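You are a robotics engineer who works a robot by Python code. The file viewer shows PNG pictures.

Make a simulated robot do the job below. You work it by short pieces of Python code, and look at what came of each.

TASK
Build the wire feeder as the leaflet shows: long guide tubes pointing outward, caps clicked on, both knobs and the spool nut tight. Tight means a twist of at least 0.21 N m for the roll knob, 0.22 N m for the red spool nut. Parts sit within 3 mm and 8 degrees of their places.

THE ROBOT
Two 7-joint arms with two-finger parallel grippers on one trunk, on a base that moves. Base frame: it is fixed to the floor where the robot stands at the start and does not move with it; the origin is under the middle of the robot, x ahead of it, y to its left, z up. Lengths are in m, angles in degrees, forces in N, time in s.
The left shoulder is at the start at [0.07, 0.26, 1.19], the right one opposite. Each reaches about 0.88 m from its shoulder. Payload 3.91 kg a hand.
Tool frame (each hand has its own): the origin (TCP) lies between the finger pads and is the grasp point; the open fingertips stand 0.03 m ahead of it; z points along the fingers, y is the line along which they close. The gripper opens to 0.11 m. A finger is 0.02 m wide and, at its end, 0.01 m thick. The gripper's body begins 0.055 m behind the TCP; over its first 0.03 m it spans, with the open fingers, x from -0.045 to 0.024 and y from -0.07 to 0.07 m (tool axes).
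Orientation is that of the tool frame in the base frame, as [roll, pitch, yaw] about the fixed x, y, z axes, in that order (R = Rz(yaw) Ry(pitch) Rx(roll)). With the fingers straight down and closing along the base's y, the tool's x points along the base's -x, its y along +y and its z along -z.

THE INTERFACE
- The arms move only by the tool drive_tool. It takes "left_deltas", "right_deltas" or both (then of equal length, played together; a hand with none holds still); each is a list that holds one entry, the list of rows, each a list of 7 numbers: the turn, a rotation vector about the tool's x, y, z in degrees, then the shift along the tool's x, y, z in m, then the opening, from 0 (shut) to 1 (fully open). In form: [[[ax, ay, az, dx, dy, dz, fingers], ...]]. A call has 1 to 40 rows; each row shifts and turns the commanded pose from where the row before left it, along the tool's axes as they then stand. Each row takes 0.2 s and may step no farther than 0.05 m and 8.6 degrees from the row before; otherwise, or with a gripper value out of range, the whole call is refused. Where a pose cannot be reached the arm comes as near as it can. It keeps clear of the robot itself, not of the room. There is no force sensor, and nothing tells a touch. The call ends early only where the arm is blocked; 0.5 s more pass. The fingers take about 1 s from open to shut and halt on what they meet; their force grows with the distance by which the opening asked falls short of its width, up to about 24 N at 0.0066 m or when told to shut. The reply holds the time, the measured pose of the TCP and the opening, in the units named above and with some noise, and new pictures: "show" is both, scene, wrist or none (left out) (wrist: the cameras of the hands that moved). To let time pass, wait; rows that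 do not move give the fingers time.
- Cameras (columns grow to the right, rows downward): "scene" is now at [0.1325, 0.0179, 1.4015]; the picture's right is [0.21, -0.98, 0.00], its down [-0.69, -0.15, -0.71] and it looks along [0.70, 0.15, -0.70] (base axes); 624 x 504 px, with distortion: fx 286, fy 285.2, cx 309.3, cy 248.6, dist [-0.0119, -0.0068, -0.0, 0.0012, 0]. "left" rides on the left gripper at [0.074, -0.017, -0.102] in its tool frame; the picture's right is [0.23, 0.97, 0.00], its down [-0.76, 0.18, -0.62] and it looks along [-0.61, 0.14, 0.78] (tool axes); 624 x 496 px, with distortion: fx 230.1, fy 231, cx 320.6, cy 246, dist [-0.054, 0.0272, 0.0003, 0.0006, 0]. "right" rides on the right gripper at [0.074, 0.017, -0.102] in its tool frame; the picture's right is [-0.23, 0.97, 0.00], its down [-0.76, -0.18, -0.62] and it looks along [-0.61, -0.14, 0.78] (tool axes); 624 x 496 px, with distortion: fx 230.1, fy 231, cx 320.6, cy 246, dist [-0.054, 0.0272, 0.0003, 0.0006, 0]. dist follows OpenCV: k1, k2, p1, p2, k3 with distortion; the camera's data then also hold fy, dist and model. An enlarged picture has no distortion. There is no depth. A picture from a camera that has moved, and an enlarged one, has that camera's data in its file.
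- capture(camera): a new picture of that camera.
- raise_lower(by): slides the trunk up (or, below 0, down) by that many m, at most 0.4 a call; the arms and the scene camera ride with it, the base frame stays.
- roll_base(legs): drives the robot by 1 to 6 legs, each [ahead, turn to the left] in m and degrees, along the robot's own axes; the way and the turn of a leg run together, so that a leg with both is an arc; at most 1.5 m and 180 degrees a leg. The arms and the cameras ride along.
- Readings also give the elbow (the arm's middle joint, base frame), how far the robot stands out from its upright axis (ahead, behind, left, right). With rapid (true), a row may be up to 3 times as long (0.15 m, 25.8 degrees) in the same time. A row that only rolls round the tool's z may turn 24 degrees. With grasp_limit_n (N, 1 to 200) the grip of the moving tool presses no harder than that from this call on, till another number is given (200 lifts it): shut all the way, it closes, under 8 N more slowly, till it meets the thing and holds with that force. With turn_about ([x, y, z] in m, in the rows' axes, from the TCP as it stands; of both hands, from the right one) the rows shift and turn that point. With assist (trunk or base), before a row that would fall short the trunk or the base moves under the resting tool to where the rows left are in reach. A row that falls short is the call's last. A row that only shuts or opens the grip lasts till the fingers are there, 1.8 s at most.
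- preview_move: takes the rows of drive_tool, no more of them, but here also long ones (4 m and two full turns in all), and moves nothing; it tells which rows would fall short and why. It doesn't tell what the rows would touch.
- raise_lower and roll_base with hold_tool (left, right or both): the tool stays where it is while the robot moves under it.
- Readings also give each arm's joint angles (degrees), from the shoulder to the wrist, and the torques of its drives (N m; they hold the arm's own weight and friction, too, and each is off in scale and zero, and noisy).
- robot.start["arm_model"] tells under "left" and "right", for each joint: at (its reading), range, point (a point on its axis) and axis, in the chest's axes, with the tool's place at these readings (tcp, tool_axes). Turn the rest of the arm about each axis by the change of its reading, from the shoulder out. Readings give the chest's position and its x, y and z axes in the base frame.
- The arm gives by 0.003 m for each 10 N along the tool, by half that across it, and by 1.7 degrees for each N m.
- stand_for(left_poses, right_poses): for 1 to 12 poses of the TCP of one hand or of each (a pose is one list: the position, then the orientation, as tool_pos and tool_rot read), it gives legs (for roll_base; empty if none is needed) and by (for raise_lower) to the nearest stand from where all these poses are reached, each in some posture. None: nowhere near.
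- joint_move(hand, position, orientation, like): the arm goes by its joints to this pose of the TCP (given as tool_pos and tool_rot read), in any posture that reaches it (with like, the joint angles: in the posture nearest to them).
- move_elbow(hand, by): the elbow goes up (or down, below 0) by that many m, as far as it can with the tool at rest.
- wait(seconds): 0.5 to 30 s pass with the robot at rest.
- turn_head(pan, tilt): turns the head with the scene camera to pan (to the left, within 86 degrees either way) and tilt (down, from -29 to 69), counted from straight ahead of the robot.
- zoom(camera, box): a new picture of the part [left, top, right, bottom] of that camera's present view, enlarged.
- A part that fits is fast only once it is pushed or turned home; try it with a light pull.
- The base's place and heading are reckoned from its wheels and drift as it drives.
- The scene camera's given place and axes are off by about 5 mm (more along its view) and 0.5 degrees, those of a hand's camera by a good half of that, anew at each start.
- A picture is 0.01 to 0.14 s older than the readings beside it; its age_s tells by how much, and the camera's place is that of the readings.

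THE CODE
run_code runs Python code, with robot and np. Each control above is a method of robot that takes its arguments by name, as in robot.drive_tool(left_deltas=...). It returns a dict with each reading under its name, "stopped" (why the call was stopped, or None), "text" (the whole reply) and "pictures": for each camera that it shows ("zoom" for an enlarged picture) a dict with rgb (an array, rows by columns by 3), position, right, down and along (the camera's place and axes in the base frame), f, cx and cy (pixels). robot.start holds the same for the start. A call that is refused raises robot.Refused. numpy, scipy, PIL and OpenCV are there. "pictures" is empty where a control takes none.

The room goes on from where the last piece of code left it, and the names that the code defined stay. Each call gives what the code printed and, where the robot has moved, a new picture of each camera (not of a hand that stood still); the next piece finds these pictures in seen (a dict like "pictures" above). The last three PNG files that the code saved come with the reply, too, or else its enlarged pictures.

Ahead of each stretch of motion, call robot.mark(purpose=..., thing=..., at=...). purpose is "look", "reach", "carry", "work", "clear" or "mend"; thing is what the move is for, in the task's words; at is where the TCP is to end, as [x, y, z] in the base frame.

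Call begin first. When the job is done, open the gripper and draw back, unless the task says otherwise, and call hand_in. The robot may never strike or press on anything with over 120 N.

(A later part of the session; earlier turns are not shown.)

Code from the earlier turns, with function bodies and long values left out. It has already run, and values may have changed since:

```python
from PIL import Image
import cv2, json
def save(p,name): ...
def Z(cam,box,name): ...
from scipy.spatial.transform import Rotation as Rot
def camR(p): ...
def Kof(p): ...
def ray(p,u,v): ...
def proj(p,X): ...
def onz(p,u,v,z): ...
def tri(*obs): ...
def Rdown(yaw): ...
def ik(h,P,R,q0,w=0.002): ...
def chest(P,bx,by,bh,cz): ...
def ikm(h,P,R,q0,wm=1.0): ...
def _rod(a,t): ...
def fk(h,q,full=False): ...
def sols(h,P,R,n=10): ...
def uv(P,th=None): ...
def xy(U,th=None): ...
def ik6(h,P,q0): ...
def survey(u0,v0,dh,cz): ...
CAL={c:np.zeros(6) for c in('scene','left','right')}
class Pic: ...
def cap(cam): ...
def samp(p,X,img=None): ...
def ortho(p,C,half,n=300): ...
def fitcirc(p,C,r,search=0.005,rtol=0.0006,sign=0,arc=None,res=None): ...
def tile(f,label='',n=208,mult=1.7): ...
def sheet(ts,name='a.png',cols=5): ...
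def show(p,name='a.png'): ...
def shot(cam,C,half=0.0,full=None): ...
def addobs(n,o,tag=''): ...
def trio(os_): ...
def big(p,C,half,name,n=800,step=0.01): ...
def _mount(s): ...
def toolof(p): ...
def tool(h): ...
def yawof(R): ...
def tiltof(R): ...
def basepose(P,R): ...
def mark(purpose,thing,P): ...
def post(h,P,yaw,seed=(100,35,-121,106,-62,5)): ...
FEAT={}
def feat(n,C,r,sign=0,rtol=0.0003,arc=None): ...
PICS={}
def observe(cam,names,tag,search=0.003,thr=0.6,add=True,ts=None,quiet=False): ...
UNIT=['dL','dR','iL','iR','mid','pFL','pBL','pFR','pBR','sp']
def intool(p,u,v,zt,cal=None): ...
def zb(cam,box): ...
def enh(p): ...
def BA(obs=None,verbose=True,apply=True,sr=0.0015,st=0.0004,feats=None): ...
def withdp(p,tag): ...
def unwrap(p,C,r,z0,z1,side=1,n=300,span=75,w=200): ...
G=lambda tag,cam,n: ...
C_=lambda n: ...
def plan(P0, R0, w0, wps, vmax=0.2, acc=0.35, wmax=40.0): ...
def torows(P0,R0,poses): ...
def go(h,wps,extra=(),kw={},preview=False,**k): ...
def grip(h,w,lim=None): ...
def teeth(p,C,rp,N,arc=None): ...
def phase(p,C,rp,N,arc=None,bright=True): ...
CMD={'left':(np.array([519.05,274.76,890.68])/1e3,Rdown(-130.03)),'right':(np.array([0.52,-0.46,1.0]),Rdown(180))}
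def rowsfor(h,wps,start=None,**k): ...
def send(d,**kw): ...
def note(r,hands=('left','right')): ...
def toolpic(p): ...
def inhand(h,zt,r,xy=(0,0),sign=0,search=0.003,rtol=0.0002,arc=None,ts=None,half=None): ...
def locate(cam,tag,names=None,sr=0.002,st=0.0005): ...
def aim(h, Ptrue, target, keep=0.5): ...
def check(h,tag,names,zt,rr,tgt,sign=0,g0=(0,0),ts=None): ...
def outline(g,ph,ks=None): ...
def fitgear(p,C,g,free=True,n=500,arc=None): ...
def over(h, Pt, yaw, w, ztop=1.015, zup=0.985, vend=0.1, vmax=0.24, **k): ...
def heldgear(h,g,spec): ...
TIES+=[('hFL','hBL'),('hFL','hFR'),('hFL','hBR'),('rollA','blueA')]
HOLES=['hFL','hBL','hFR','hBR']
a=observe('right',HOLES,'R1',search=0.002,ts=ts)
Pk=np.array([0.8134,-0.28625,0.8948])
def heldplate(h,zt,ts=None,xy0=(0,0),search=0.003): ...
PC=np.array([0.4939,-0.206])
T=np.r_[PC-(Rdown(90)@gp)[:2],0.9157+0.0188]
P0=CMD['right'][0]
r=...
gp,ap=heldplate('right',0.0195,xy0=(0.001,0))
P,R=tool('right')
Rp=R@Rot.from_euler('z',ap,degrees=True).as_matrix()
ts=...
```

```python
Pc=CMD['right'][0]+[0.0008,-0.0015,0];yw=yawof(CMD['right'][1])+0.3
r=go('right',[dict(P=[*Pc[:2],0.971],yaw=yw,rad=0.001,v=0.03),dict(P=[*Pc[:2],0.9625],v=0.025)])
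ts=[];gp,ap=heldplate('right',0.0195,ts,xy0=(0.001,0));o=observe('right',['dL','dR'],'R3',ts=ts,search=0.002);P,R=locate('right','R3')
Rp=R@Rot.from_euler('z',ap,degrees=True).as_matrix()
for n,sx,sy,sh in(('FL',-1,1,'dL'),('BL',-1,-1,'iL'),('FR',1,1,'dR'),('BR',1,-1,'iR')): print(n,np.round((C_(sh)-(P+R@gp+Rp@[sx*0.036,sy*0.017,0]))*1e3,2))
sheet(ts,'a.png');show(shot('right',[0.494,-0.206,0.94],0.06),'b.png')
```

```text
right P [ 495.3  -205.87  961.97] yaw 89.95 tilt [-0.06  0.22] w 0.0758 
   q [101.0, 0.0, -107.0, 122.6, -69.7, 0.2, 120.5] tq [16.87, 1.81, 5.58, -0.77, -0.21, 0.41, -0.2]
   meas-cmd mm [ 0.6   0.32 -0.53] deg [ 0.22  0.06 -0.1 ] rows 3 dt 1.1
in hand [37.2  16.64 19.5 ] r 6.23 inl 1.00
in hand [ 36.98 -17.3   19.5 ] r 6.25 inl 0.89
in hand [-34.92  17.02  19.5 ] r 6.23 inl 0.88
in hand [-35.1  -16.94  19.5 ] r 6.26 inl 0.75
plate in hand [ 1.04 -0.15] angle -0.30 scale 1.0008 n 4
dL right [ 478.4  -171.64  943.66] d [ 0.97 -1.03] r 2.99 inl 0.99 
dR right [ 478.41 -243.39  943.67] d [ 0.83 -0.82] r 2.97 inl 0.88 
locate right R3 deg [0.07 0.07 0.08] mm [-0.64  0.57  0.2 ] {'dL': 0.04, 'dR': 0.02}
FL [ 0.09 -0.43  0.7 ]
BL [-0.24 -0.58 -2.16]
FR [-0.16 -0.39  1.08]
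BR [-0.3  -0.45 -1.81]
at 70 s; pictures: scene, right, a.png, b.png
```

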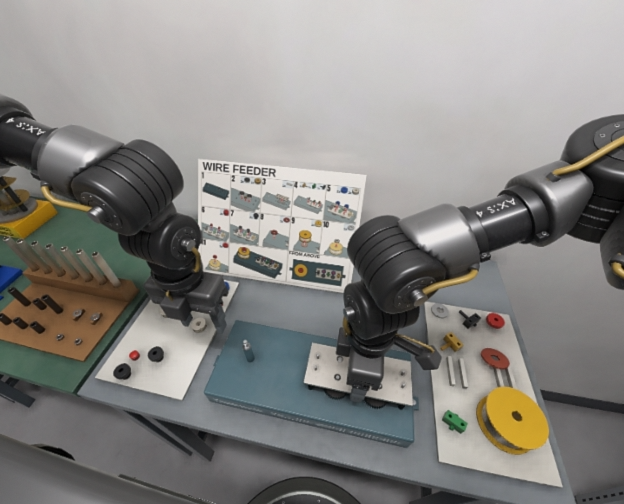

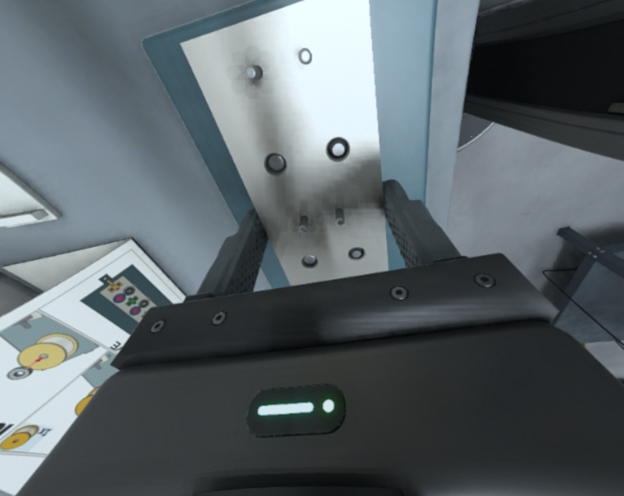

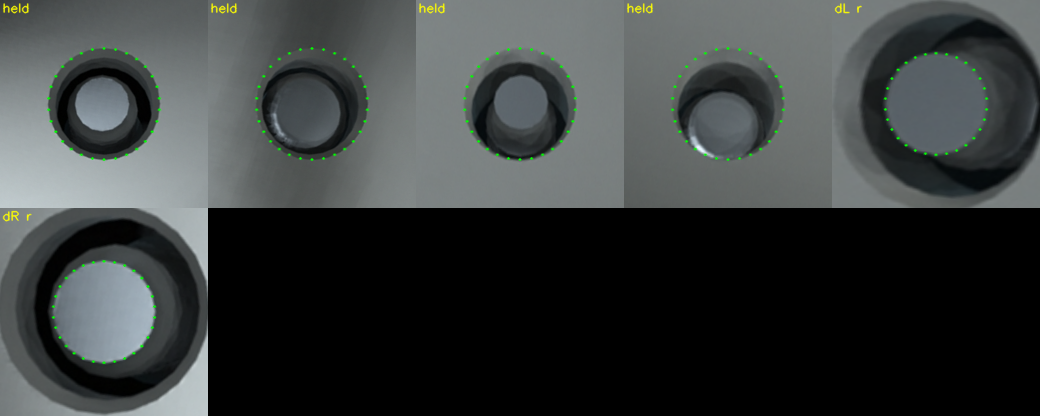

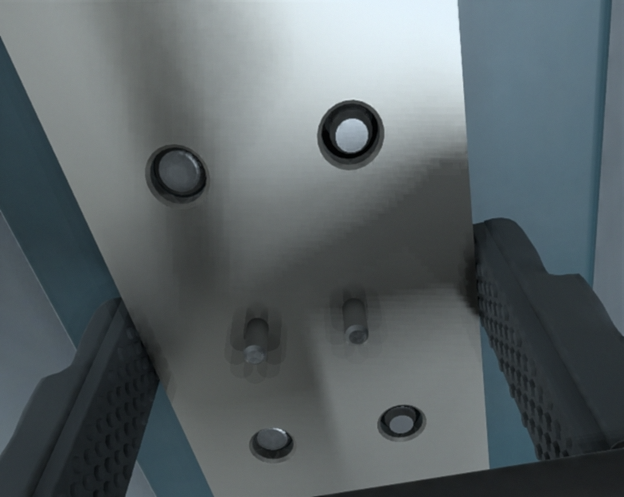

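```python
Pc=CMD['right'][0]+[-0.00015,-0.00035,0]
r=go('right',[dict(P=[*Pc[:2],0.958],rad=0.001,v=0.025),dict(P=[*Pc[:2],0.9354],v=0.03)])
ts=[];o=observe('right',['dL','dR'],'R4',ts=ts,search=0.002);P,R=locate('right','R4');print(P*1e3);gp2,ap2=heldplate('right',0.0195,ts,xy0=(0.001,0))
show(shot('left',[0.49,-0.17,0.915],0.06),'b.png')
fS=cap('scene')
for n,C,hf in(('green',[0.468,-0.39,0.877],0.03),('brass',[0.635,-0.41,0.877],0.035),('black',[0.69,-0.455,0.877],0.035)): PICS['S4','scene',n]=shot('scene',C,hf,fS)
observe('scene',['sp','knob1','knob2','dL'],'S4',search=0.002,quiet=True);locate('scene','S4')
ims=[big(G('S4','scene','green'),[0.468,-0.39,0.878],0.04,None,420),big(G('S4','scene','brass'),[0.635,-0.41,0.878],0.04,None,420),big(G('S4','scene','black'),[0.69,-0.455,0.878],0.04,None,420),big(G('R0','right','green'),[0.468,-0.39,0.878],0.04,None,420),big(G('R0','right','brass'),[0.635,-0.41,0.878],0.04,None,420),big(G('L19','left','green'),[0.468,-0.39,0.878],0.04,None,420)]
sheet([(255*(i/255)**0.6) for i in ims],'c.png',3)
```

```text
right P [ 494.76 -206.09  937.65] yaw 89.81 tilt [-0.03  0.12] w 0.0758 
   q [97.7, -0.4, -109.3, 121.0, -69.3, -3.1, 119.0] tq [15.23, 2.82, 4.02, -0.8, -0.55, 0.4, -0.39]
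   meas-cmd mm [0.21 0.44 2.25] deg [ 0.12  0.03 -0.23] rows 6 dt 1.5
dL right [ 477.56 -172.62  943.66] d [ 0.13 -2.  ] r 2.90 inl 0.32 X
dR right [ 477.54 -242.64  943.67] d [-0.04 -0.06] r 2.99 inl 0.88 
locate right R4 deg [ 0. -0. -0.] mm [0.03 0.04 0.02] {'dR': 0.0}
[ 494.8056 -206.0442  937.6669]
in hand [37.14 16.64 19.5 ] r 6.23 inl 0.67
in hand [ 36.93 -17.33  19.5 ] r 6.24 inl 0.68
in hand [-34.8   17.03  19.5 ] r 6.22 inl 0.69
in hand [-34.99 -16.92  19.5 ] r 6.25 inl 0.68
plate in hand [ 1.07 -0.15] angle -0.32 scale 0.9990 n 4
locate scene S4 deg [ 0.02 -0.01  0.02] mm [-0.02 -0.35  0.13] {'sp': 0.12, 'knob1': 0.03, 'knob2': 0.07, 'dL': 0.06}
at 71 s; pictures: scene, right, b.png, c.png
```

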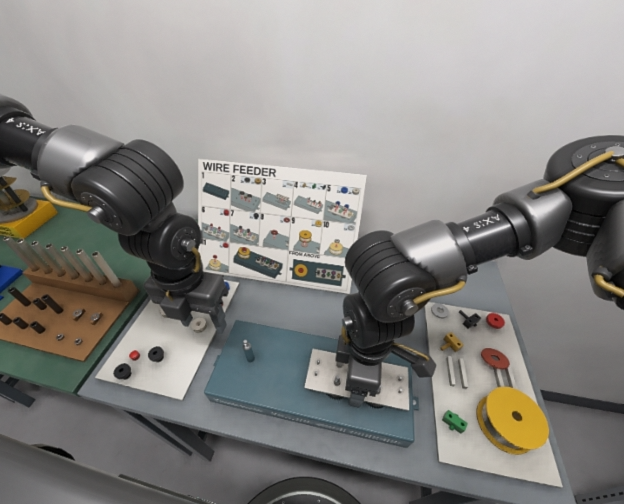

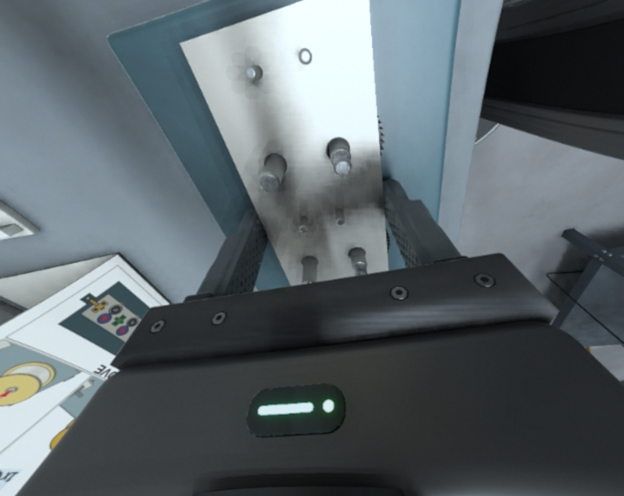

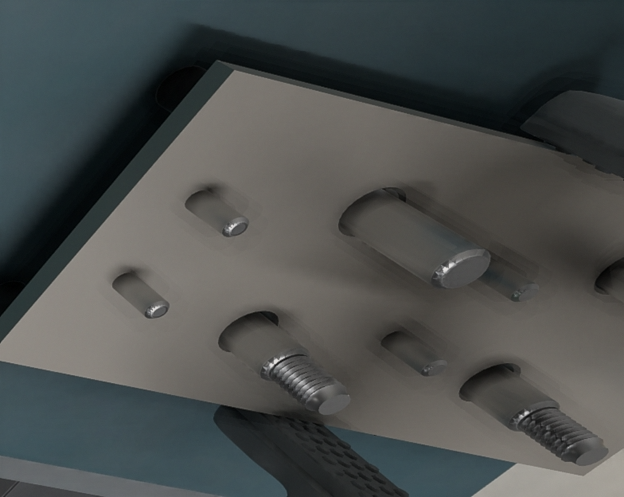

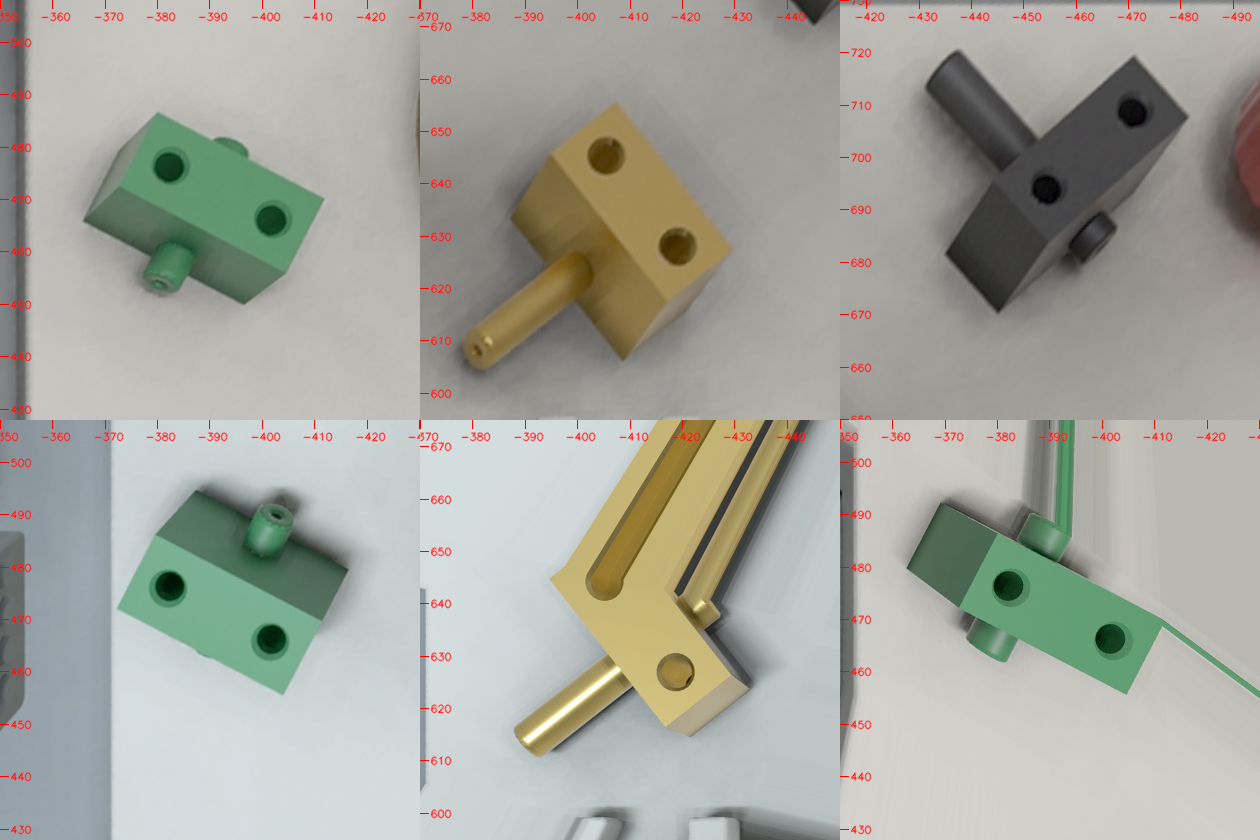

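```python
observe('left',['sp','knob1','knob2','rollBh','dL'],'L22',search=0.003,quiet=True);locate('left','L22')
def vslice(p,A,B,z0,z1,n=500):
    A=np.array(A,float);B=np.array(B,float);L=np.linalg.norm(B-A);m=int(n*(z1-z0)/L);S,Zz=np.meshgrid(np.linspace(0,1,n),np.linspace(z1,z0,m))
    im=samp(p,np.stack([A[0]+S*(B[0]-A[0]),A[1]+S*(B[1]-A[1]),Zz],-1)).clip(0,255);im=(255*(im/255)**0.5).astype(np.uint8).copy()
    for z in np.arange(np.ceil(z0*1000),np.floor(z1*1000)+1):
        i=int(round((z1-z/1000)/(z1-z0)*(m-1)));Ln=12 if z%5==0 else 5
        for x0 in(0,n//2): cv2.line(im,(x0,i),(x0+Ln,i),(255,0,0),1)
        if z%5==0: cv2.putText(im,'%d'%z,(14,i+4),0,0.4,(255,0,0),1,cv2.LINE_AA)
    return im
pl=withdp(shot('left',[0.52,-0.115,0.912]),'L22');ps=withdp(shot('scene',[0.456,-0.14,0.912]),'S4');ps2=withdp(shot('scene',[0.456,-0.27,0.912]),'S4')
Image.fromarray(np.vstack([vslice(pl,[0.545,-0.1145],[0.485,-0.1145],0.895,0.925,900),vslice(ps,[0.4563,-0.105],[0.4563,-0.165],0.895,0.925,900)])).save('a.png')
Image.fromarray(np.hstack([enh(pl),enh(ps2)])).save('b.png')
ts=[]
for n,H in(('FL',[0.4774,-0.1706,0.918]),('BL',[0.5113,-0.1706,0.918])):
    oo=[fitcirc(withdp(shot(c,H),t),H,0.00622,search=0.003,rtol=0.0001) for c,t in(('left','L22'),('scene','S4'))];ts+=[tile(o) for o in oo]
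    print('   ',[(np.round(o['C']*1e3,2),round(o['inl'],2)) for o in oo],*trio(oo))
sheet(ts,'c.png')
```

```text
locate left L22 deg [-0.1  -0.02  0.03] mm [0.9  0.12 0.7 ] {'sp': 0.05, 'knob1': 0.01, 'knob2': 0.04, 'rollBh': 0.02, 'dL': 0.06}
Traceback (most recent call last):
  File "code54", line 13, in <module>
    Image.fromarray(np.hstack([enh(pl),enh(ps2)])).save('b.png')
                    ~~~~~~~~~^^^^^^^^^^^^^^^^^^^^
ValueError: all the input array dimensions except for the concatenation axis must match exactly, but along dimension 0, the array at index 0 has size 497 and the array at index 1 has size 503
at 71 s; pictures: a.png
```

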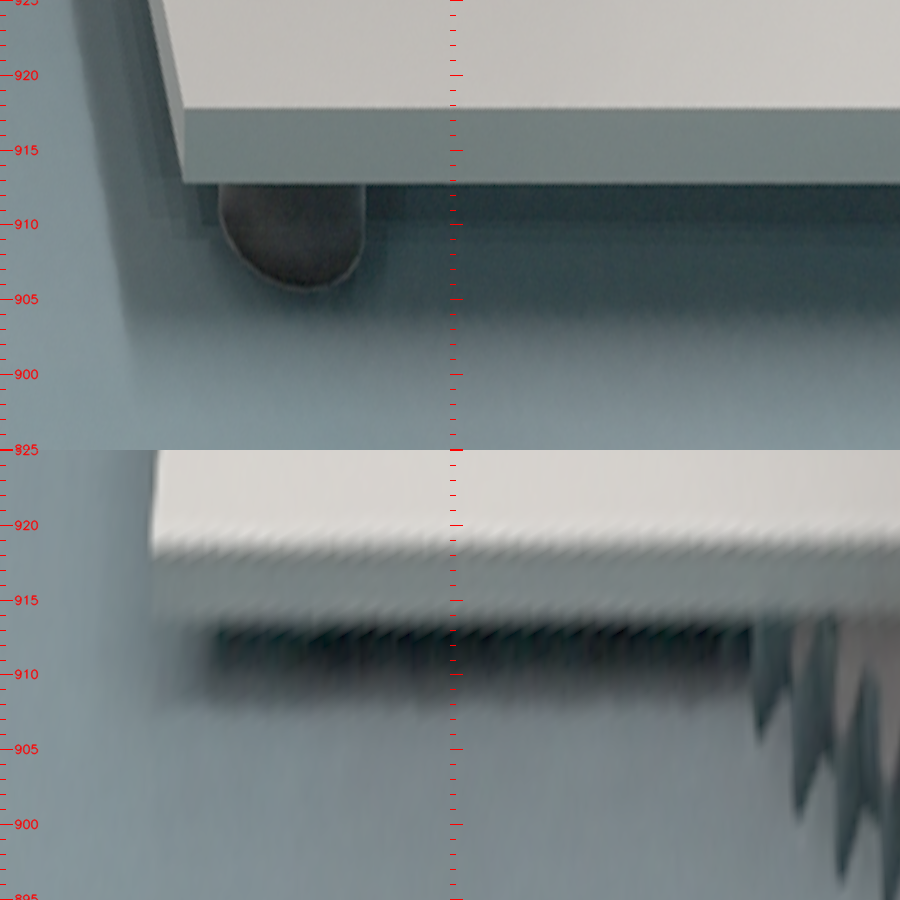

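```python
mark('clear','plate',CMD['right'][0]+[0,0,0.06])
r=grip('right',0.087)
def side(*ps): 
    a=[enh(p) for p in ps];m=min(x.shape[0] for x in a);return Image.fromarray(np.hstack([x[:m] for x in a]))
for n,C in(('gr1',[0.4763,-0.3823]),('gr2',[0.4663,-0.4017]),('br1',[0.6453,-0.4055]),('br2',[0.6283,-0.4192]),('bk1',[0.694,-0.4543]),('bk2',[0.7087,-0.4707])): feat(n,[*C,0.878],0.0036,0,0.0002)
ts=[];observe('scene',['gr1','gr2','br1','br2','bk1','bk2'],'S4',search=0.0015,ts=ts)
for tag,cam,n,key in(('R0','right','gr1','green'),('R0','right','gr2','green'),('L19','left','gr1','green'),('L19','left','gr2','green'),('R0','right','br2','brass')):
    o=fitcirc(PICS[tag,cam,key],C_(n),0.0036,search=0.003,rtol=0.0002);ts.append(tile(o,n+cam));print(n,cam,o['C']*1e3,o['r'],o['inl']);addobs(n,o,tag)
for n,C in(('nLF',[0.4833,-0.1306]),('nLB',[0.5053,-0.1306]),('nMF',[0.4835,-0.2066]),('nMB',[0.5055,-0.2066]),('nRF',[0.4837,-0.2826]),('nRB',[0.5057,-0.2826])): feat(n,[*C,0.9277],0.0016,0,0.0003)
PINS=['nLF','nLB','nMF','nMB','nRF','nRB']
observe('right',PINS[2:]+['dR'],'R5',search=0.002,ts=ts);observe('left',PINS[:2]+['sp','knob1','knob2','rollBh','dL'],'L23',search=0.002,ts=ts);observe('scene',['nLF','nLB','nRF','nRB','sp','knob1','knob2','dL'],'S5',search=0.002,ts=ts)
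sheet(ts,'a.png',7)
pn=withdp(shot('scene',[0.705,-0.46,0.87],0.09),'S4');big(pn,[0.705,-0.46,0.871],0.095,'b.png')
```

```text
right P [ 494.95 -206.94  935.66] yaw 89.75 tilt [-0.1   0.07] w 0.087 
   q [97.5, -0.3, -109.4, 120.9, -69.3, -3.3, 118.9] tq [16.2, 1.44, 5.29, -0.13, -0.12, 0.39, -0.16]
   meas-cmd mm [ 0.4  -0.41  0.26] deg [ 0.07  0.1  -0.3 ] rows 1 dt 0.9
gr1 scene [ 475.94 -382.14  878.  ] d [-0.36  0.16] r 2.84 inl 1.00 X
gr2 scene [ 465.82 -401.64  878.  ] d [-0.48  0.06] r 2.85 inl 1.00 X
br1 scene [ 645.01 -405.53  878.  ] d [-0.29 -0.03] r 3.50 inl 0.96 
br2 scene [ 627.7  -419.07  878.  ] d [-0.6   0.13] r 3.49 inl 1.00 
bk1 scene [ 693.45 -454.47  878.  ] d [-0.55 -0.17] r 2.75 inl 1.00 X
bk2 scene [ 708.18 -470.88  878.  ] d [-0.52 -0.18] r 2.67 inl 1.00 X
gr1 right [ 474.9427 -381.3713  878.    ] 0.0036192426585800225 0.6388888888888888
gr2 right [ 464.7598 -400.9212  878.    ] 0.0036156371914045863 0.6388888888888888
gr1 left [ 476.5036 -383.9538  878.    ] 0.003568967297670117 0.7083333333333334
gr2 left [ 466.3321 -403.5389  878.    ] 0.003621955504864625 0.7916666666666666
br2 right [ 626.358  -418.1458  878.    ] 0.0036402666288362687 1.0
nMF right [ 483.82 -205.97  927.7 ] d [0.32 0.63] r 1.70 inl 0.75 
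nMB right [ 506.15 -205.84  927.7 ] d [0.65 0.76] r 1.81 inl 0.53 X
nRF right [ 483.77 -283.23  927.7 ] d [ 0.07 -0.63] r 1.38 inl 0.90 
nRB right [ 506.26 -283.22  927.7 ] d [ 0.56 -0.62] r 1.72 inl 0.93 
dR right [ 477.36 -242.89  943.67] d [-0.22 -0.32] r 2.97 inl 0.89 
nLF left [ 482.51 -131.27  927.7 ] d [-0.79 -0.67] r 1.86 inl 0.72 
nLB left [ 504.54 -131.23  927.7 ] d [-0.76 -0.63] r 1.88 inl 0.65 
sp left [493.55   4.08 971.83] d [-0.5   0.69] r 2.97 inl 1.00 
knob1 left [469.61 209.23 883.6 ] d [-0.59  0.1 ] r 4.30 inl 0.97 
knob2 left [421.83 255.05 883.6 ] d [-0.52  0.03] r 4.27 inl 1.00 
rollBh left [558.53 159.23 872.35] d [-0.83  0.17] r 5.95 inl 1.00 
dL left [ 477.06 -168.49  943.66] d [-0.36  2.12] r 2.93 inl 0.93 
nLF scene [ 484.1  -130.88  927.7 ] d [ 0.8  -0.28] r 1.64 inl 1.00 
nLB scene [ 506.06 -130.76  927.7 ] d [ 0.76 -0.16] r 1.65 inl 1.00 
nRF scene [ 484.46 -283.1   927.7 ] d [ 0.76 -0.5 ] r 1.62 inl 1.00 
nRB scene [ 506.63 -283.1   927.7 ] d [ 0.93 -0.5 ] r 1.63 inl 1.00 
sp scene [494.04   3.39 971.83] d [-0.01  0.01] r 3.01 inl 1.00 
knob1 scene [470.14 208.92 883.6 ] d [-0.06 -0.2 ] r 4.33 inl 1.00 
knob2 scene [422.39 254.73 883.6 ] d [ 0.04 -0.29] r 4.28 inl 0.94 
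dL scene [ 477.22 -170.59  943.66] d [-0.21  0.03] r 2.87 inl 0.72
at 72 s; pictures: scene, right, a.png, b.png
```

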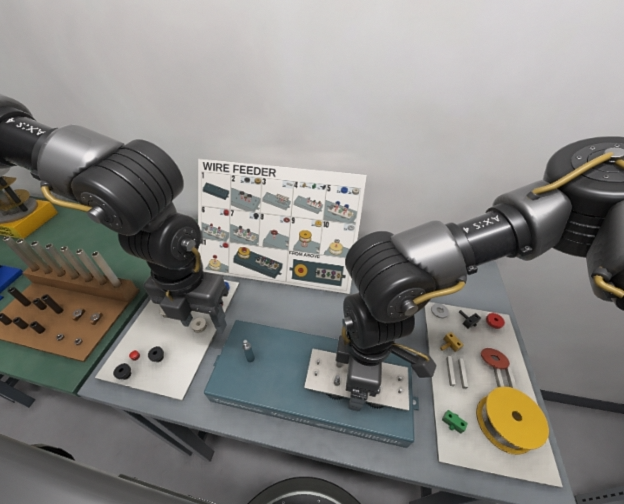

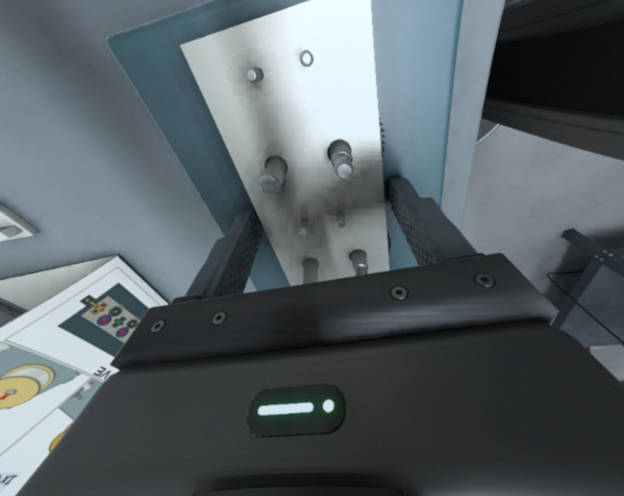

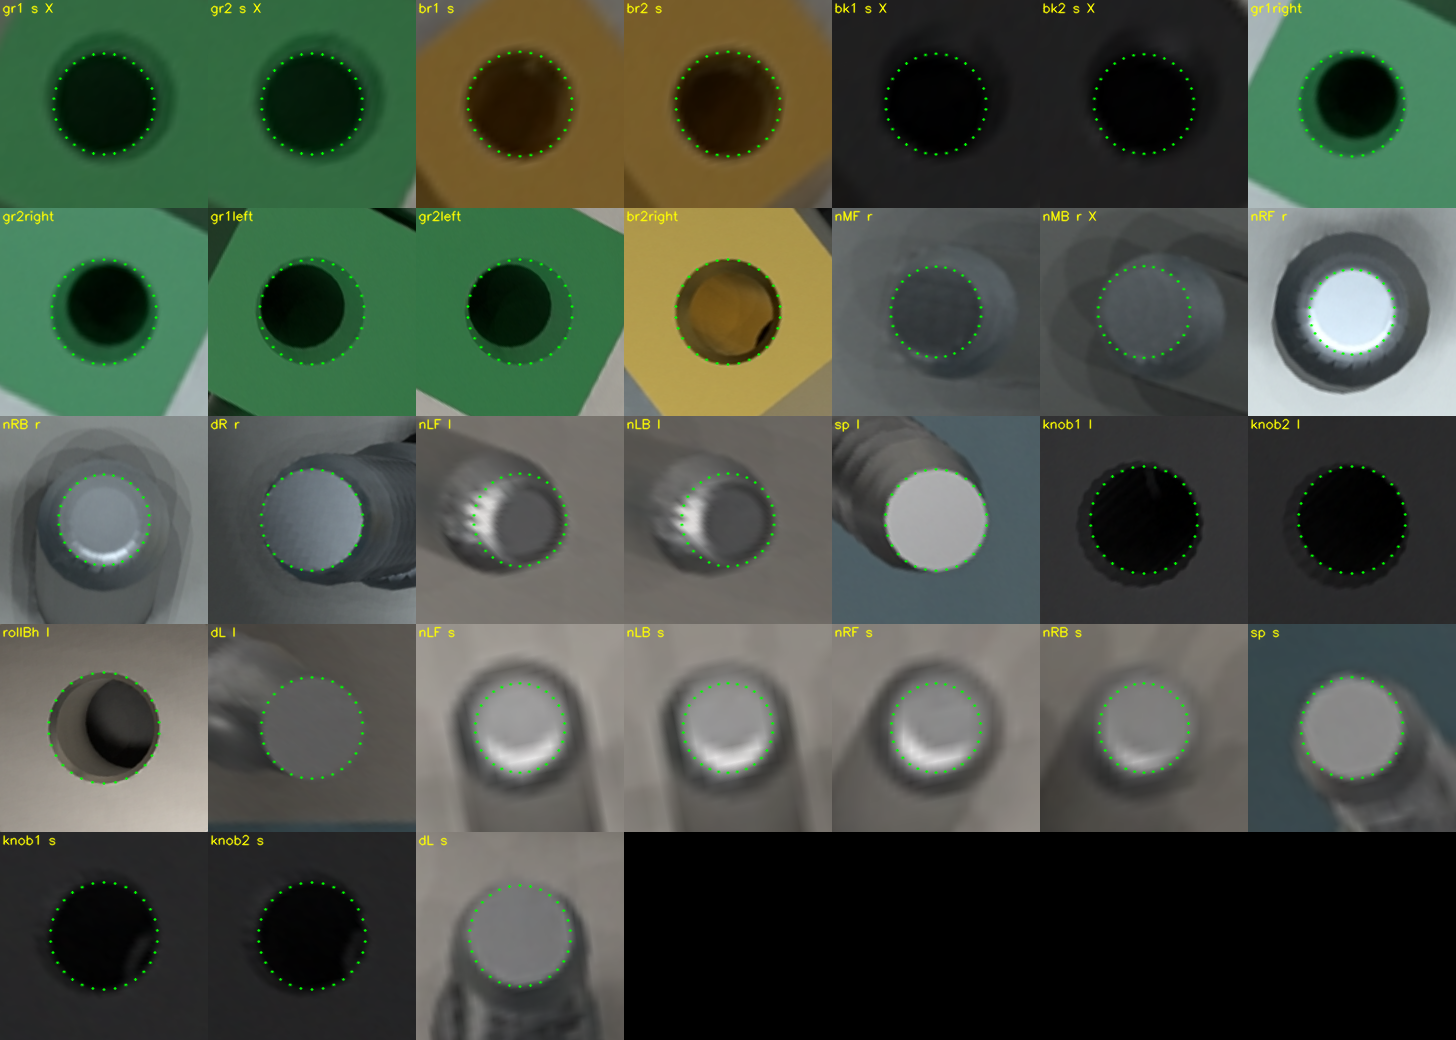

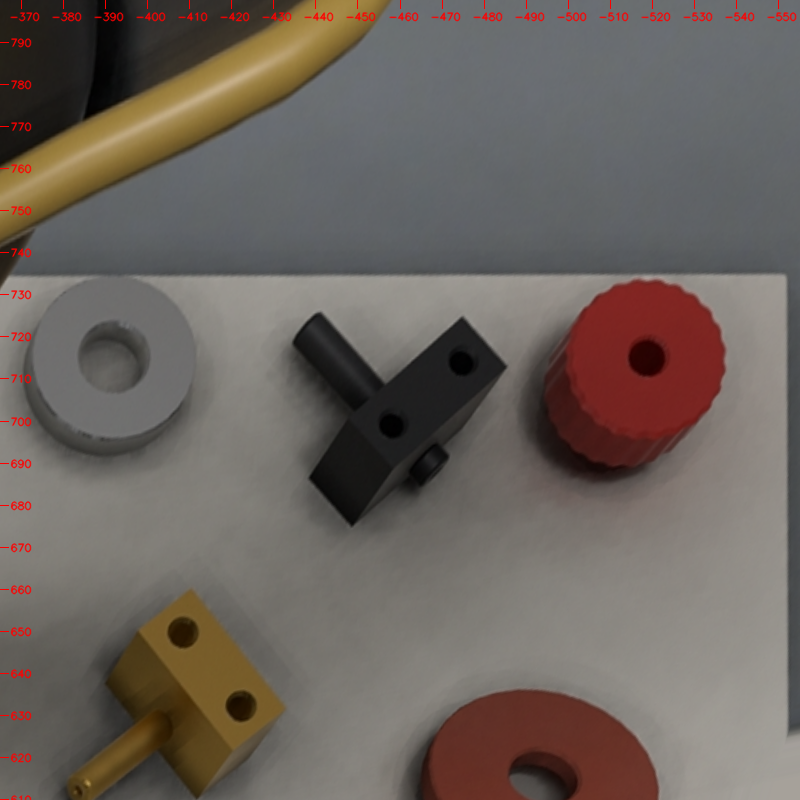

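```python
TIES+=[('nLF',n) for n in PINS[1:]]+[('gr1','gr2'),('gr1','br1'),('gr1','br2')]
e=BA(verbose=False)
for n in PINS+['gr1','gr2','br1','br2','dL','dR','iL','iR']: print(n,np.round(C_(n)*1e3,2))
ZG=C_('gr1')[2]
Pk=np.array([0.7011,-0.4628,ZG+0.018])
mark('reach','black guide',Pk)
P0=CMD['right'][0]
r=go('right',[dict(P=[*P0[:2],0.99],rad=0.025,v=0.14),dict(P=[*Pk[:2],0.975],yaw=41.9,w=0.048,rad=0.06),dict(P=Pk+[0,0,0.03],v=0.1)],vmax=0.22)
def heldguide(h,zt,ts=None,xy0=(0,0),search=0.003):
    gs=[inhand(h,zt,0.0036,(xy0[0],xy0[1]+s*0.011),search=search,rtol=0.0001,ts=ts)[0] for s in(1,-1)];d=gs[0]-gs[1]
    a=np.degrees(np.arctan2(-d[0],d[1]));c=(gs[0]+gs[1])/2;print('guide in hand',np.round(c*1e3,2),'angle %.2f span %.2f'%(a,np.linalg.norm(d)*1e3));return c,a
ts=[];P,R=tool('right');gg,ag=heldguide('right',P[2]-ZG,ts);sheet(ts,'a.png');show(shot('right',[*Pk[:2],ZG],0.04),'b.png')
```

```text
nLF [ 483.63 -131.01  928.93]
nLB [ 505.59 -130.93  928.94]
nMF [ 483.93 -206.67  928.93]
nMB [ 505.5 -206.6  927.7]
nRF [ 483.91 -282.99  928.94]
nRB [ 506.12 -282.98  928.93]
gr1 [ 476.3  -382.47  878.54]
gr2 [ 466.18 -401.93  878.54]
br1 [ 644.45 -405.51  878.54]
br2 [ 627.02 -419.02  878.55]
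dL [ 477.39 -170.61  943.38]
dR [ 477.53 -242.65  943.43]
iL [ 511.08 -170.59  940.49]
iR [ 511.43 -242.51  940.46]
right P [ 700.85 -462.89  927.44] yaw 41.95 tilt [ 0.07 -0.23] w 0.0476 
   q [98.4, 31.2, -117.4, 88.8, -67.2, 7.5, 104.9] tq [20.28, 0.65, 5.61, -0.81, 0.0, 0.33, -0.21]
   meas-cmd mm [-0.25 -0.09  0.9 ] deg [-0.23 -0.07  0.05] rows 15 dt 3.4
in hand [-0.26 10.75 48.9 ] r 3.46 inl 0.50
in hand [ -0.11 -11.44  48.9 ] r 3.45 inl 0.49
guide in hand [-0.19 -0.34 48.9 ] angle 0.38 span 22.20
at 76 s; pictures: scene, right, a.png, b.png
```

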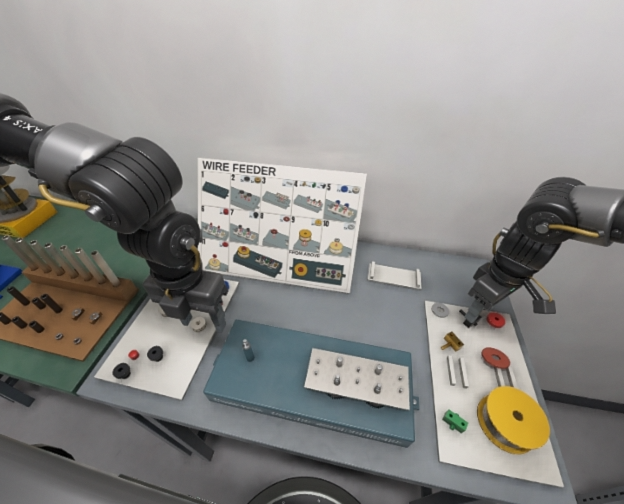

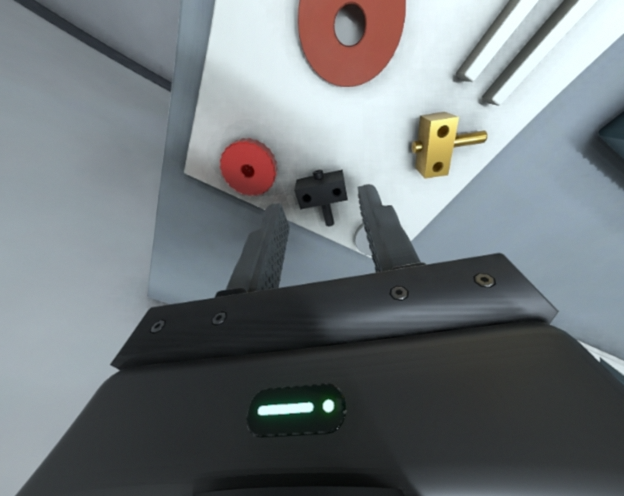

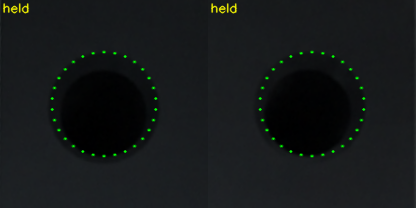

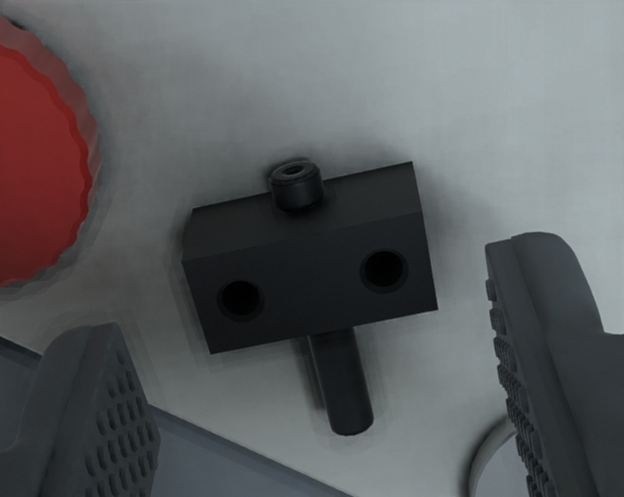

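```python
observe('right',['br1','br2'],'R6',search=0.002)
for n,C,hf in(('disc',[0.612,-0.495,0.865],0.04),('nut',[0.715,-0.5187,0.871],0.025)): PICS['R6','right',n]=shot('right',C,hf);PICS['S6','scene',n]=shot('scene',C,hf)
observe('scene',['sp','dL','dR','knob1','br1','br2']+PINS,'S6',search=0.002,quiet=True)
def heldguide(h,zt,ts=None,xy0=(0,0),search=0.003,inner=True):
    gs=[inhand(h,zt+(0.0008 if inner else 0),0.0028 if inner else 0.0036,(xy0[0],xy0[1]+s*0.011),sign=1 if inner else 0,search=search,rtol=0.0001,ts=ts)[0] for s in(1,-1)];d=gs[0]-gs[1]
    a=np.degrees(np.arctan2(-d[0],d[1]));c=(gs[0]+gs[1])/2;c[2]=zt;print('guide in hand',np.round(c*1e3,2),'angle %.2f span %.2f'%(a,np.linalg.norm(d)*1e3));return c,a
Pc=CMD['right'][0]
r=go('right',[dict(P=[*Pc[:2],Pk[2]],v=0.05)])
ts=[];P,R=tool('right');gg,ag=heldguide('right',P[2]-ZG,ts);assert np.abs(gg[:2]).max()<0.0025
r=grip('right',0,15);assert 0.032<r['right_width']<0.038
P,R=tool('right');gg,ag=heldguide('right',P[2]-ZG,ts)
e=BA(verbose=False)
for n in PINS: print(n,np.round(C_(n)*1e3,2))
ZP=0.9175
def pinpose(k):
    a,b=C_('n'+k+'F'),C_('n'+k+'B');return (a+b)[:2]/2
ROW=np.degrees(np.arctan2(*(pinpose('L')-pinpose('R'))[::-1]));print(ROW)
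T=np.r_[pinpose('L')-(Rdown(90)@gg)[:2],ZP+0.02+gg[2]]
mark('carry','black guide',T)
P0=CMD['right'][0]
r=go('right',[dict(P=[*P0[:2],0.97],rad=0.04,v=0.14),dict(P=[0.60,-0.30,1.005],rad=0.08,yaw=70),dict(P=[*T[:2],1.005],yaw=ROW+ag,rad=0.025),dict(P=T+[0,0,0.022],v=0.08)],vmax=0.22)
gg,ag=heldguide('right',gg[2],ts);observe('right',['dL','dR']+PINS,'R7',search=0.002,ts=ts);sheet(ts,'a.png',7);side(shot('right',[*T[:2],0.94],0.04),shot('left',[*T[:2],0.94],0.04)).save('b.png')
```

```text
br1 right [ 644.52 -405.6   878.54] d [ 0.07 -0.09] r 3.66 inl 1.00 
br2 right [ 627.17 -419.26  878.55] d [ 0.15 -0.25] r 3.65 inl 1.00 
right P [ 701.37 -463.35  896.76] yaw 42.07 tilt [-0.07 -0.25] w 0.0476 
   q [94.9, 30.6, -117.8, 86.6, -65.1, 5.5, 103.6] tq [20.17, 1.07, 5.11, -1.1, -0.04, 0.34, -0.17]
   meas-cmd mm [ 0.27 -0.55  0.22] deg [-0.25  0.07  0.18] rows 4 dt 1.3
in hand [ 0.31 11.45 19.02] r 2.84 inl 0.96
in hand [  0.46 -10.52  19.02] r 2.83 inl 0.92
guide in hand [ 0.38  0.46 18.22] angle 0.39 span 21.98
right P [ 701.57 -463.49  896.61] yaw 42.06 tilt [-0.11 -0.25] w 0.0356 
   q [94.9, 30.6, -117.8, 86.5, -65.2, 5.6, 103.6] tq [20.52, 0.0, 5.27, -0.99, -0.11, 0.4, -0.21]
   meas-cmd mm [ 0.47 -0.69  0.07] deg [-0.25  0.12  0.16] rows 1 dt 1.2
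in hand [ 0.28 10.94 18.87] r 2.85 inl 0.92
in hand [  0.2  -11.05  18.87] r 2.83 inl 0.94
guide in hand [ 0.24 -0.06 18.07] angle -0.21 span 21.99
nLF [ 483.62 -130.94  929.01]
nLB [ 505.57 -130.88  929.  ]
nMF [ 483.85 -206.82  929.01]
nMB [ 505.87 -206.9   929.01]
nRF [ 483.91 -282.91  929.02]
nRB [ 506.05 -282.89  929.  ]
90.14485753144619
right P [ 493.28 -131.28  976.61] yaw 89.80 tilt [-0.23  0.14] w 0.0353 
   q [104.9, -10.8, -106.9, 111.7, -66.1, 6.5, 121.4] tq [14.95, 3.02, 5.16, -0.97, -0.11, 0.34, -0.21]
   meas-cmd mm [-1.25 -0.62 -0.96] deg [ 0.14  0.23 -0.14] rows 17 dt 3.8
in hand [ 0.26 10.95 18.87] r 2.84 inl 0.94
in hand [  0.18 -11.03  18.87] r 2.84 inl 1.00
guide in hand [ 0.22 -0.04 18.07] angle -0.21 span 21.98
dL right [ 477.07 -172.24  943.4 ] d [-0.31 -1.63] r 2.99 inl 1.00 
nLF right [ 485.03 -132.92  929.01] d [ 1.41 -1.98] r 1.84 inl 0.31 X
nLB right [ 503.59 -132.81  929.  ] d [-1.99 -1.93] r 1.98 inl 0.38 X
nMF right [ 483.36 -208.43  929.01] d [-0.49 -1.61] r 1.39 inl 0.83 
nMB right [ 505.27 -208.52  929.01] d [-0.6  -1.62] r 1.45 inl 0.72
at 82 s; pictures: scene, right, a.png, b.png
```

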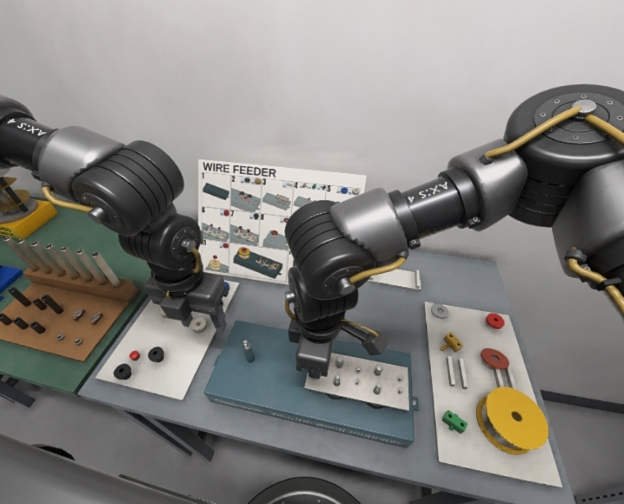

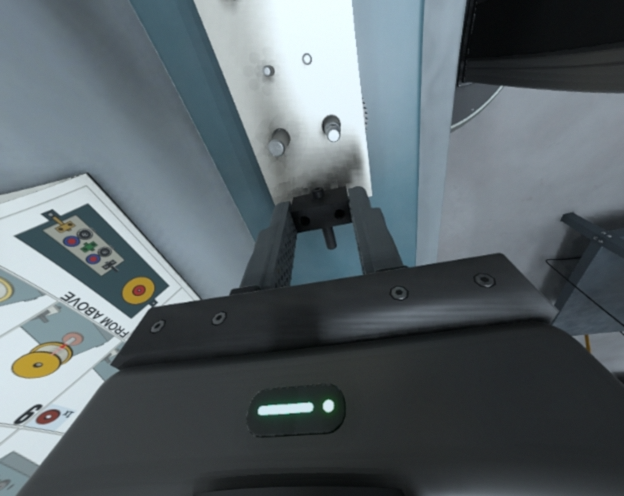

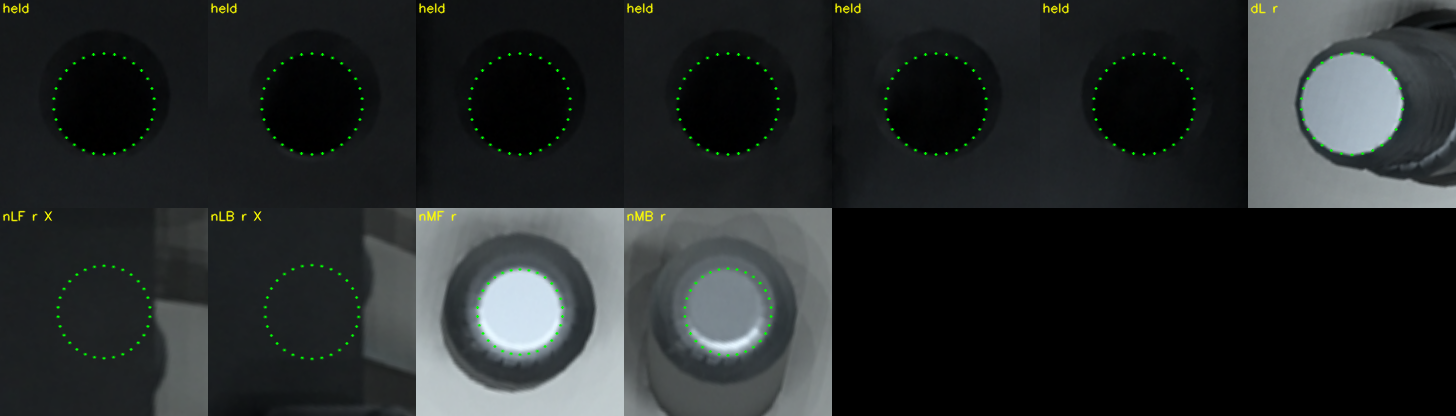

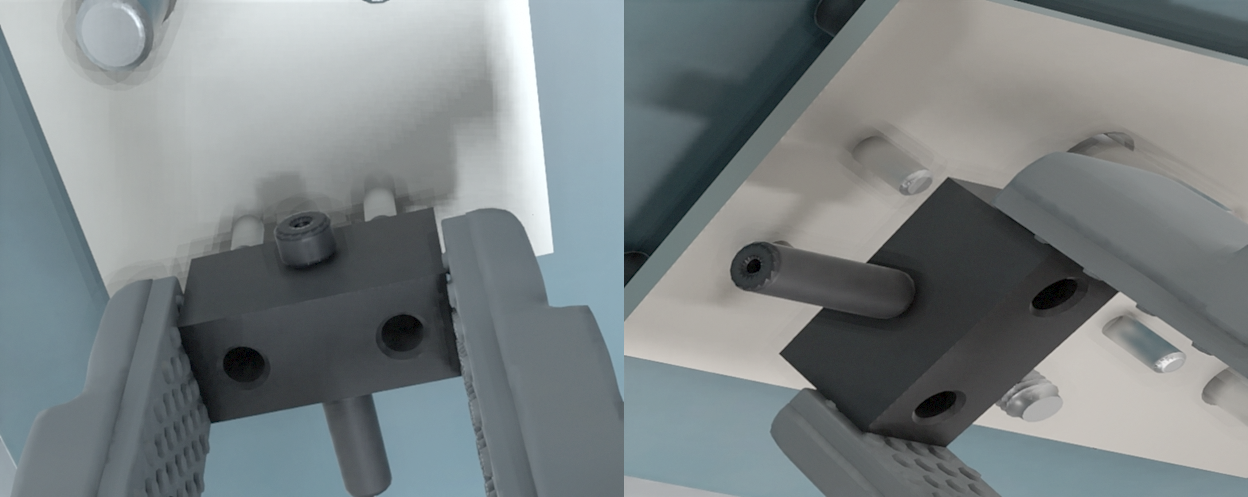

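```python
P,R=locate('right','R7');Gc=P+R@gg;print('guide top',Gc*1e3,'target-part',(pinpose('L')-Gc[:2])*1e3,'true-cmd',(P-CMD['right'][0])*1e3,'yaw',yawof(R)-ag)
observe('left',['nLB','nMB','sp','knob1','knob2','rollBh','dL'],'L24',search=0.003,quiet=True);locate('left','L24')
def boxover(p,C,yaw,L,Wd,H,col=(255,0,0),im=None):
    im=enh(p).copy() if im is None else im;Rz=Rot.from_euler('z',yaw,degrees=True).as_matrix()
    V=np.array([[sx*L/2,sy*Wd/2,-sz*H] for sx in(-1,1) for sy in(-1,1) for sz in(0,1)])@Rz.T+C
    for q in p.proj(V): cv2.circle(im,(int(q[0]*16),int(q[1]*16)),30,col,-1,cv2.LINE_AA,4)
    return im
pl=withdp(shot('left',Gc-[0,0,0.01],0.03),'L24');pr=withdp(shot('right',Gc-[0,0,0.01],0.03),'R7')
Image.fromarray(np.hstack([boxover(p,Gc,yawof(R)-ag-90,0.036,0.016,0.02) for p in(pr,pl)])).save('a.png')
```

```text
locate right R7 deg [ 0.16 -0.07  0.07] mm [0.27 1.16 0.29] {'dL': 0.08, 'nMF': 0.04, 'nMB': 0.08}
guide top [ 493.5749 -129.9407  959.0596] target-part [ 1.0218 -0.9683] true-cmd [-0.9522  0.8475 -0.4395] yaw 90.08462262709047
locate left L24 deg [-0.03 -0.05  0.02] mm [ 0.44 -0.15  0.45] {'nLB': 0.01, 'sp': 0.01, 'knob1': 0.01, 'knob2': 0.01, 'rollBh': 0.01}
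at 82 s; pictures: a.png
```

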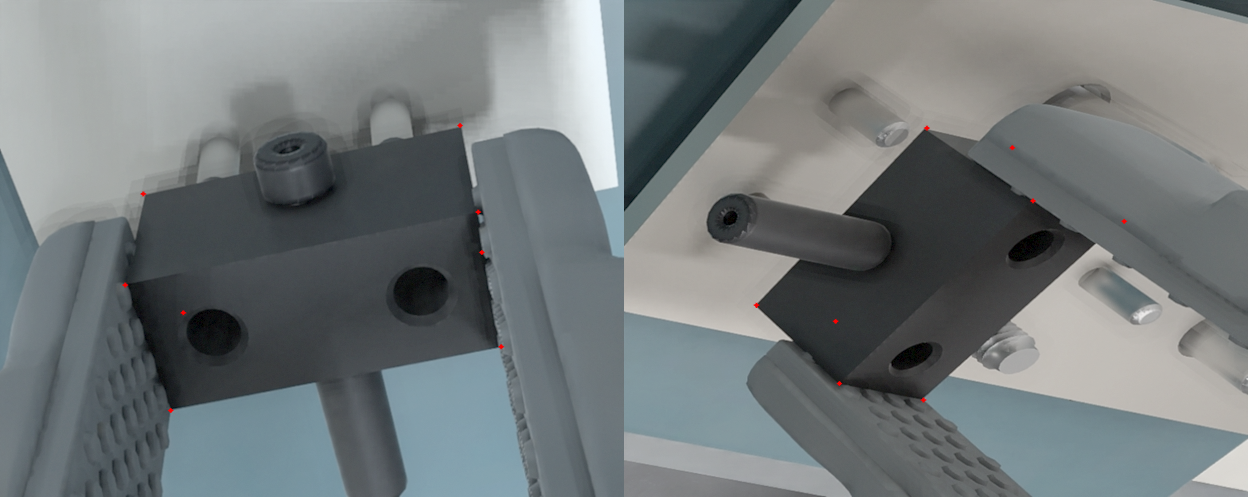

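```python
Pc=CMD['right'][0]+[0.0007,-0.0007,0]
r=go('right',[dict(P=[*Pc[:2],0.972],rad=0.001,v=0.03),dict(P=[*Pc[:2],0.955],v=0.022)])
ts=[];gg2,ag2=heldguide('right',gg[2],ts);observe('right',['dL','nMF','nMB'],'R8',search=0.003,quiet=True);P,R=locate('right','R8');Gc=P+R@gg2;print('guide top',Gc*1e3,'target-part',(pinpose('L')-Gc[:2])*1e3,'true-cmd',(P-CMD['right'][0])*1e3)
Gt=np.r_[pinpose('L'),ZP+0.02]
pl=withdp(shot('left',Gt-[0,0,0.01],0.03),'L24');pr=withdp(shot('right',Gt-[0,0,0.01],0.03),'R8')
Image.fromarray(np.hstack([boxover(p,Gt,ROW-90,0.036,0.016,0.02) for p in(pr,pl)])).save('a.png')
```

```text
right P [ 496.29 -129.08  955.53] yaw 89.79 tilt [ 0.01 -0.21] w 0.0356 
   q [102.4, -11.8, -109.1, 110.0, -65.9, 4.3, 120.3] tq [15.04, 2.87, 5.08, -1.19, 0.13, 0.23, -0.27]
   meas-cmd mm [1.06 2.28 0.53] deg [-0.21 -0.01 -0.15] rows 6 dt 1.6
in hand [ 0.18 11.15 18.87] r 2.76 inl 0.42
in hand [  0.38 -10.94  18.87] r 2.62 inl 0.42
guide in hand [ 0.28  0.11 18.07] angle 0.51 span 22.09
locate right R8 deg [-0.1   0.11 -0.01] mm [-1.03 -0.82  0.08] {'dL': 0.07, 'nMF': 0.08, 'nMB': 0.13}
guide top [ 494.9208 -130.4604  937.388 ] target-part [-0.3241 -0.4485] true-cmd [-0.1751  1.2801  0.4525]
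at 84 s; pictures: scene, right, a.png
```

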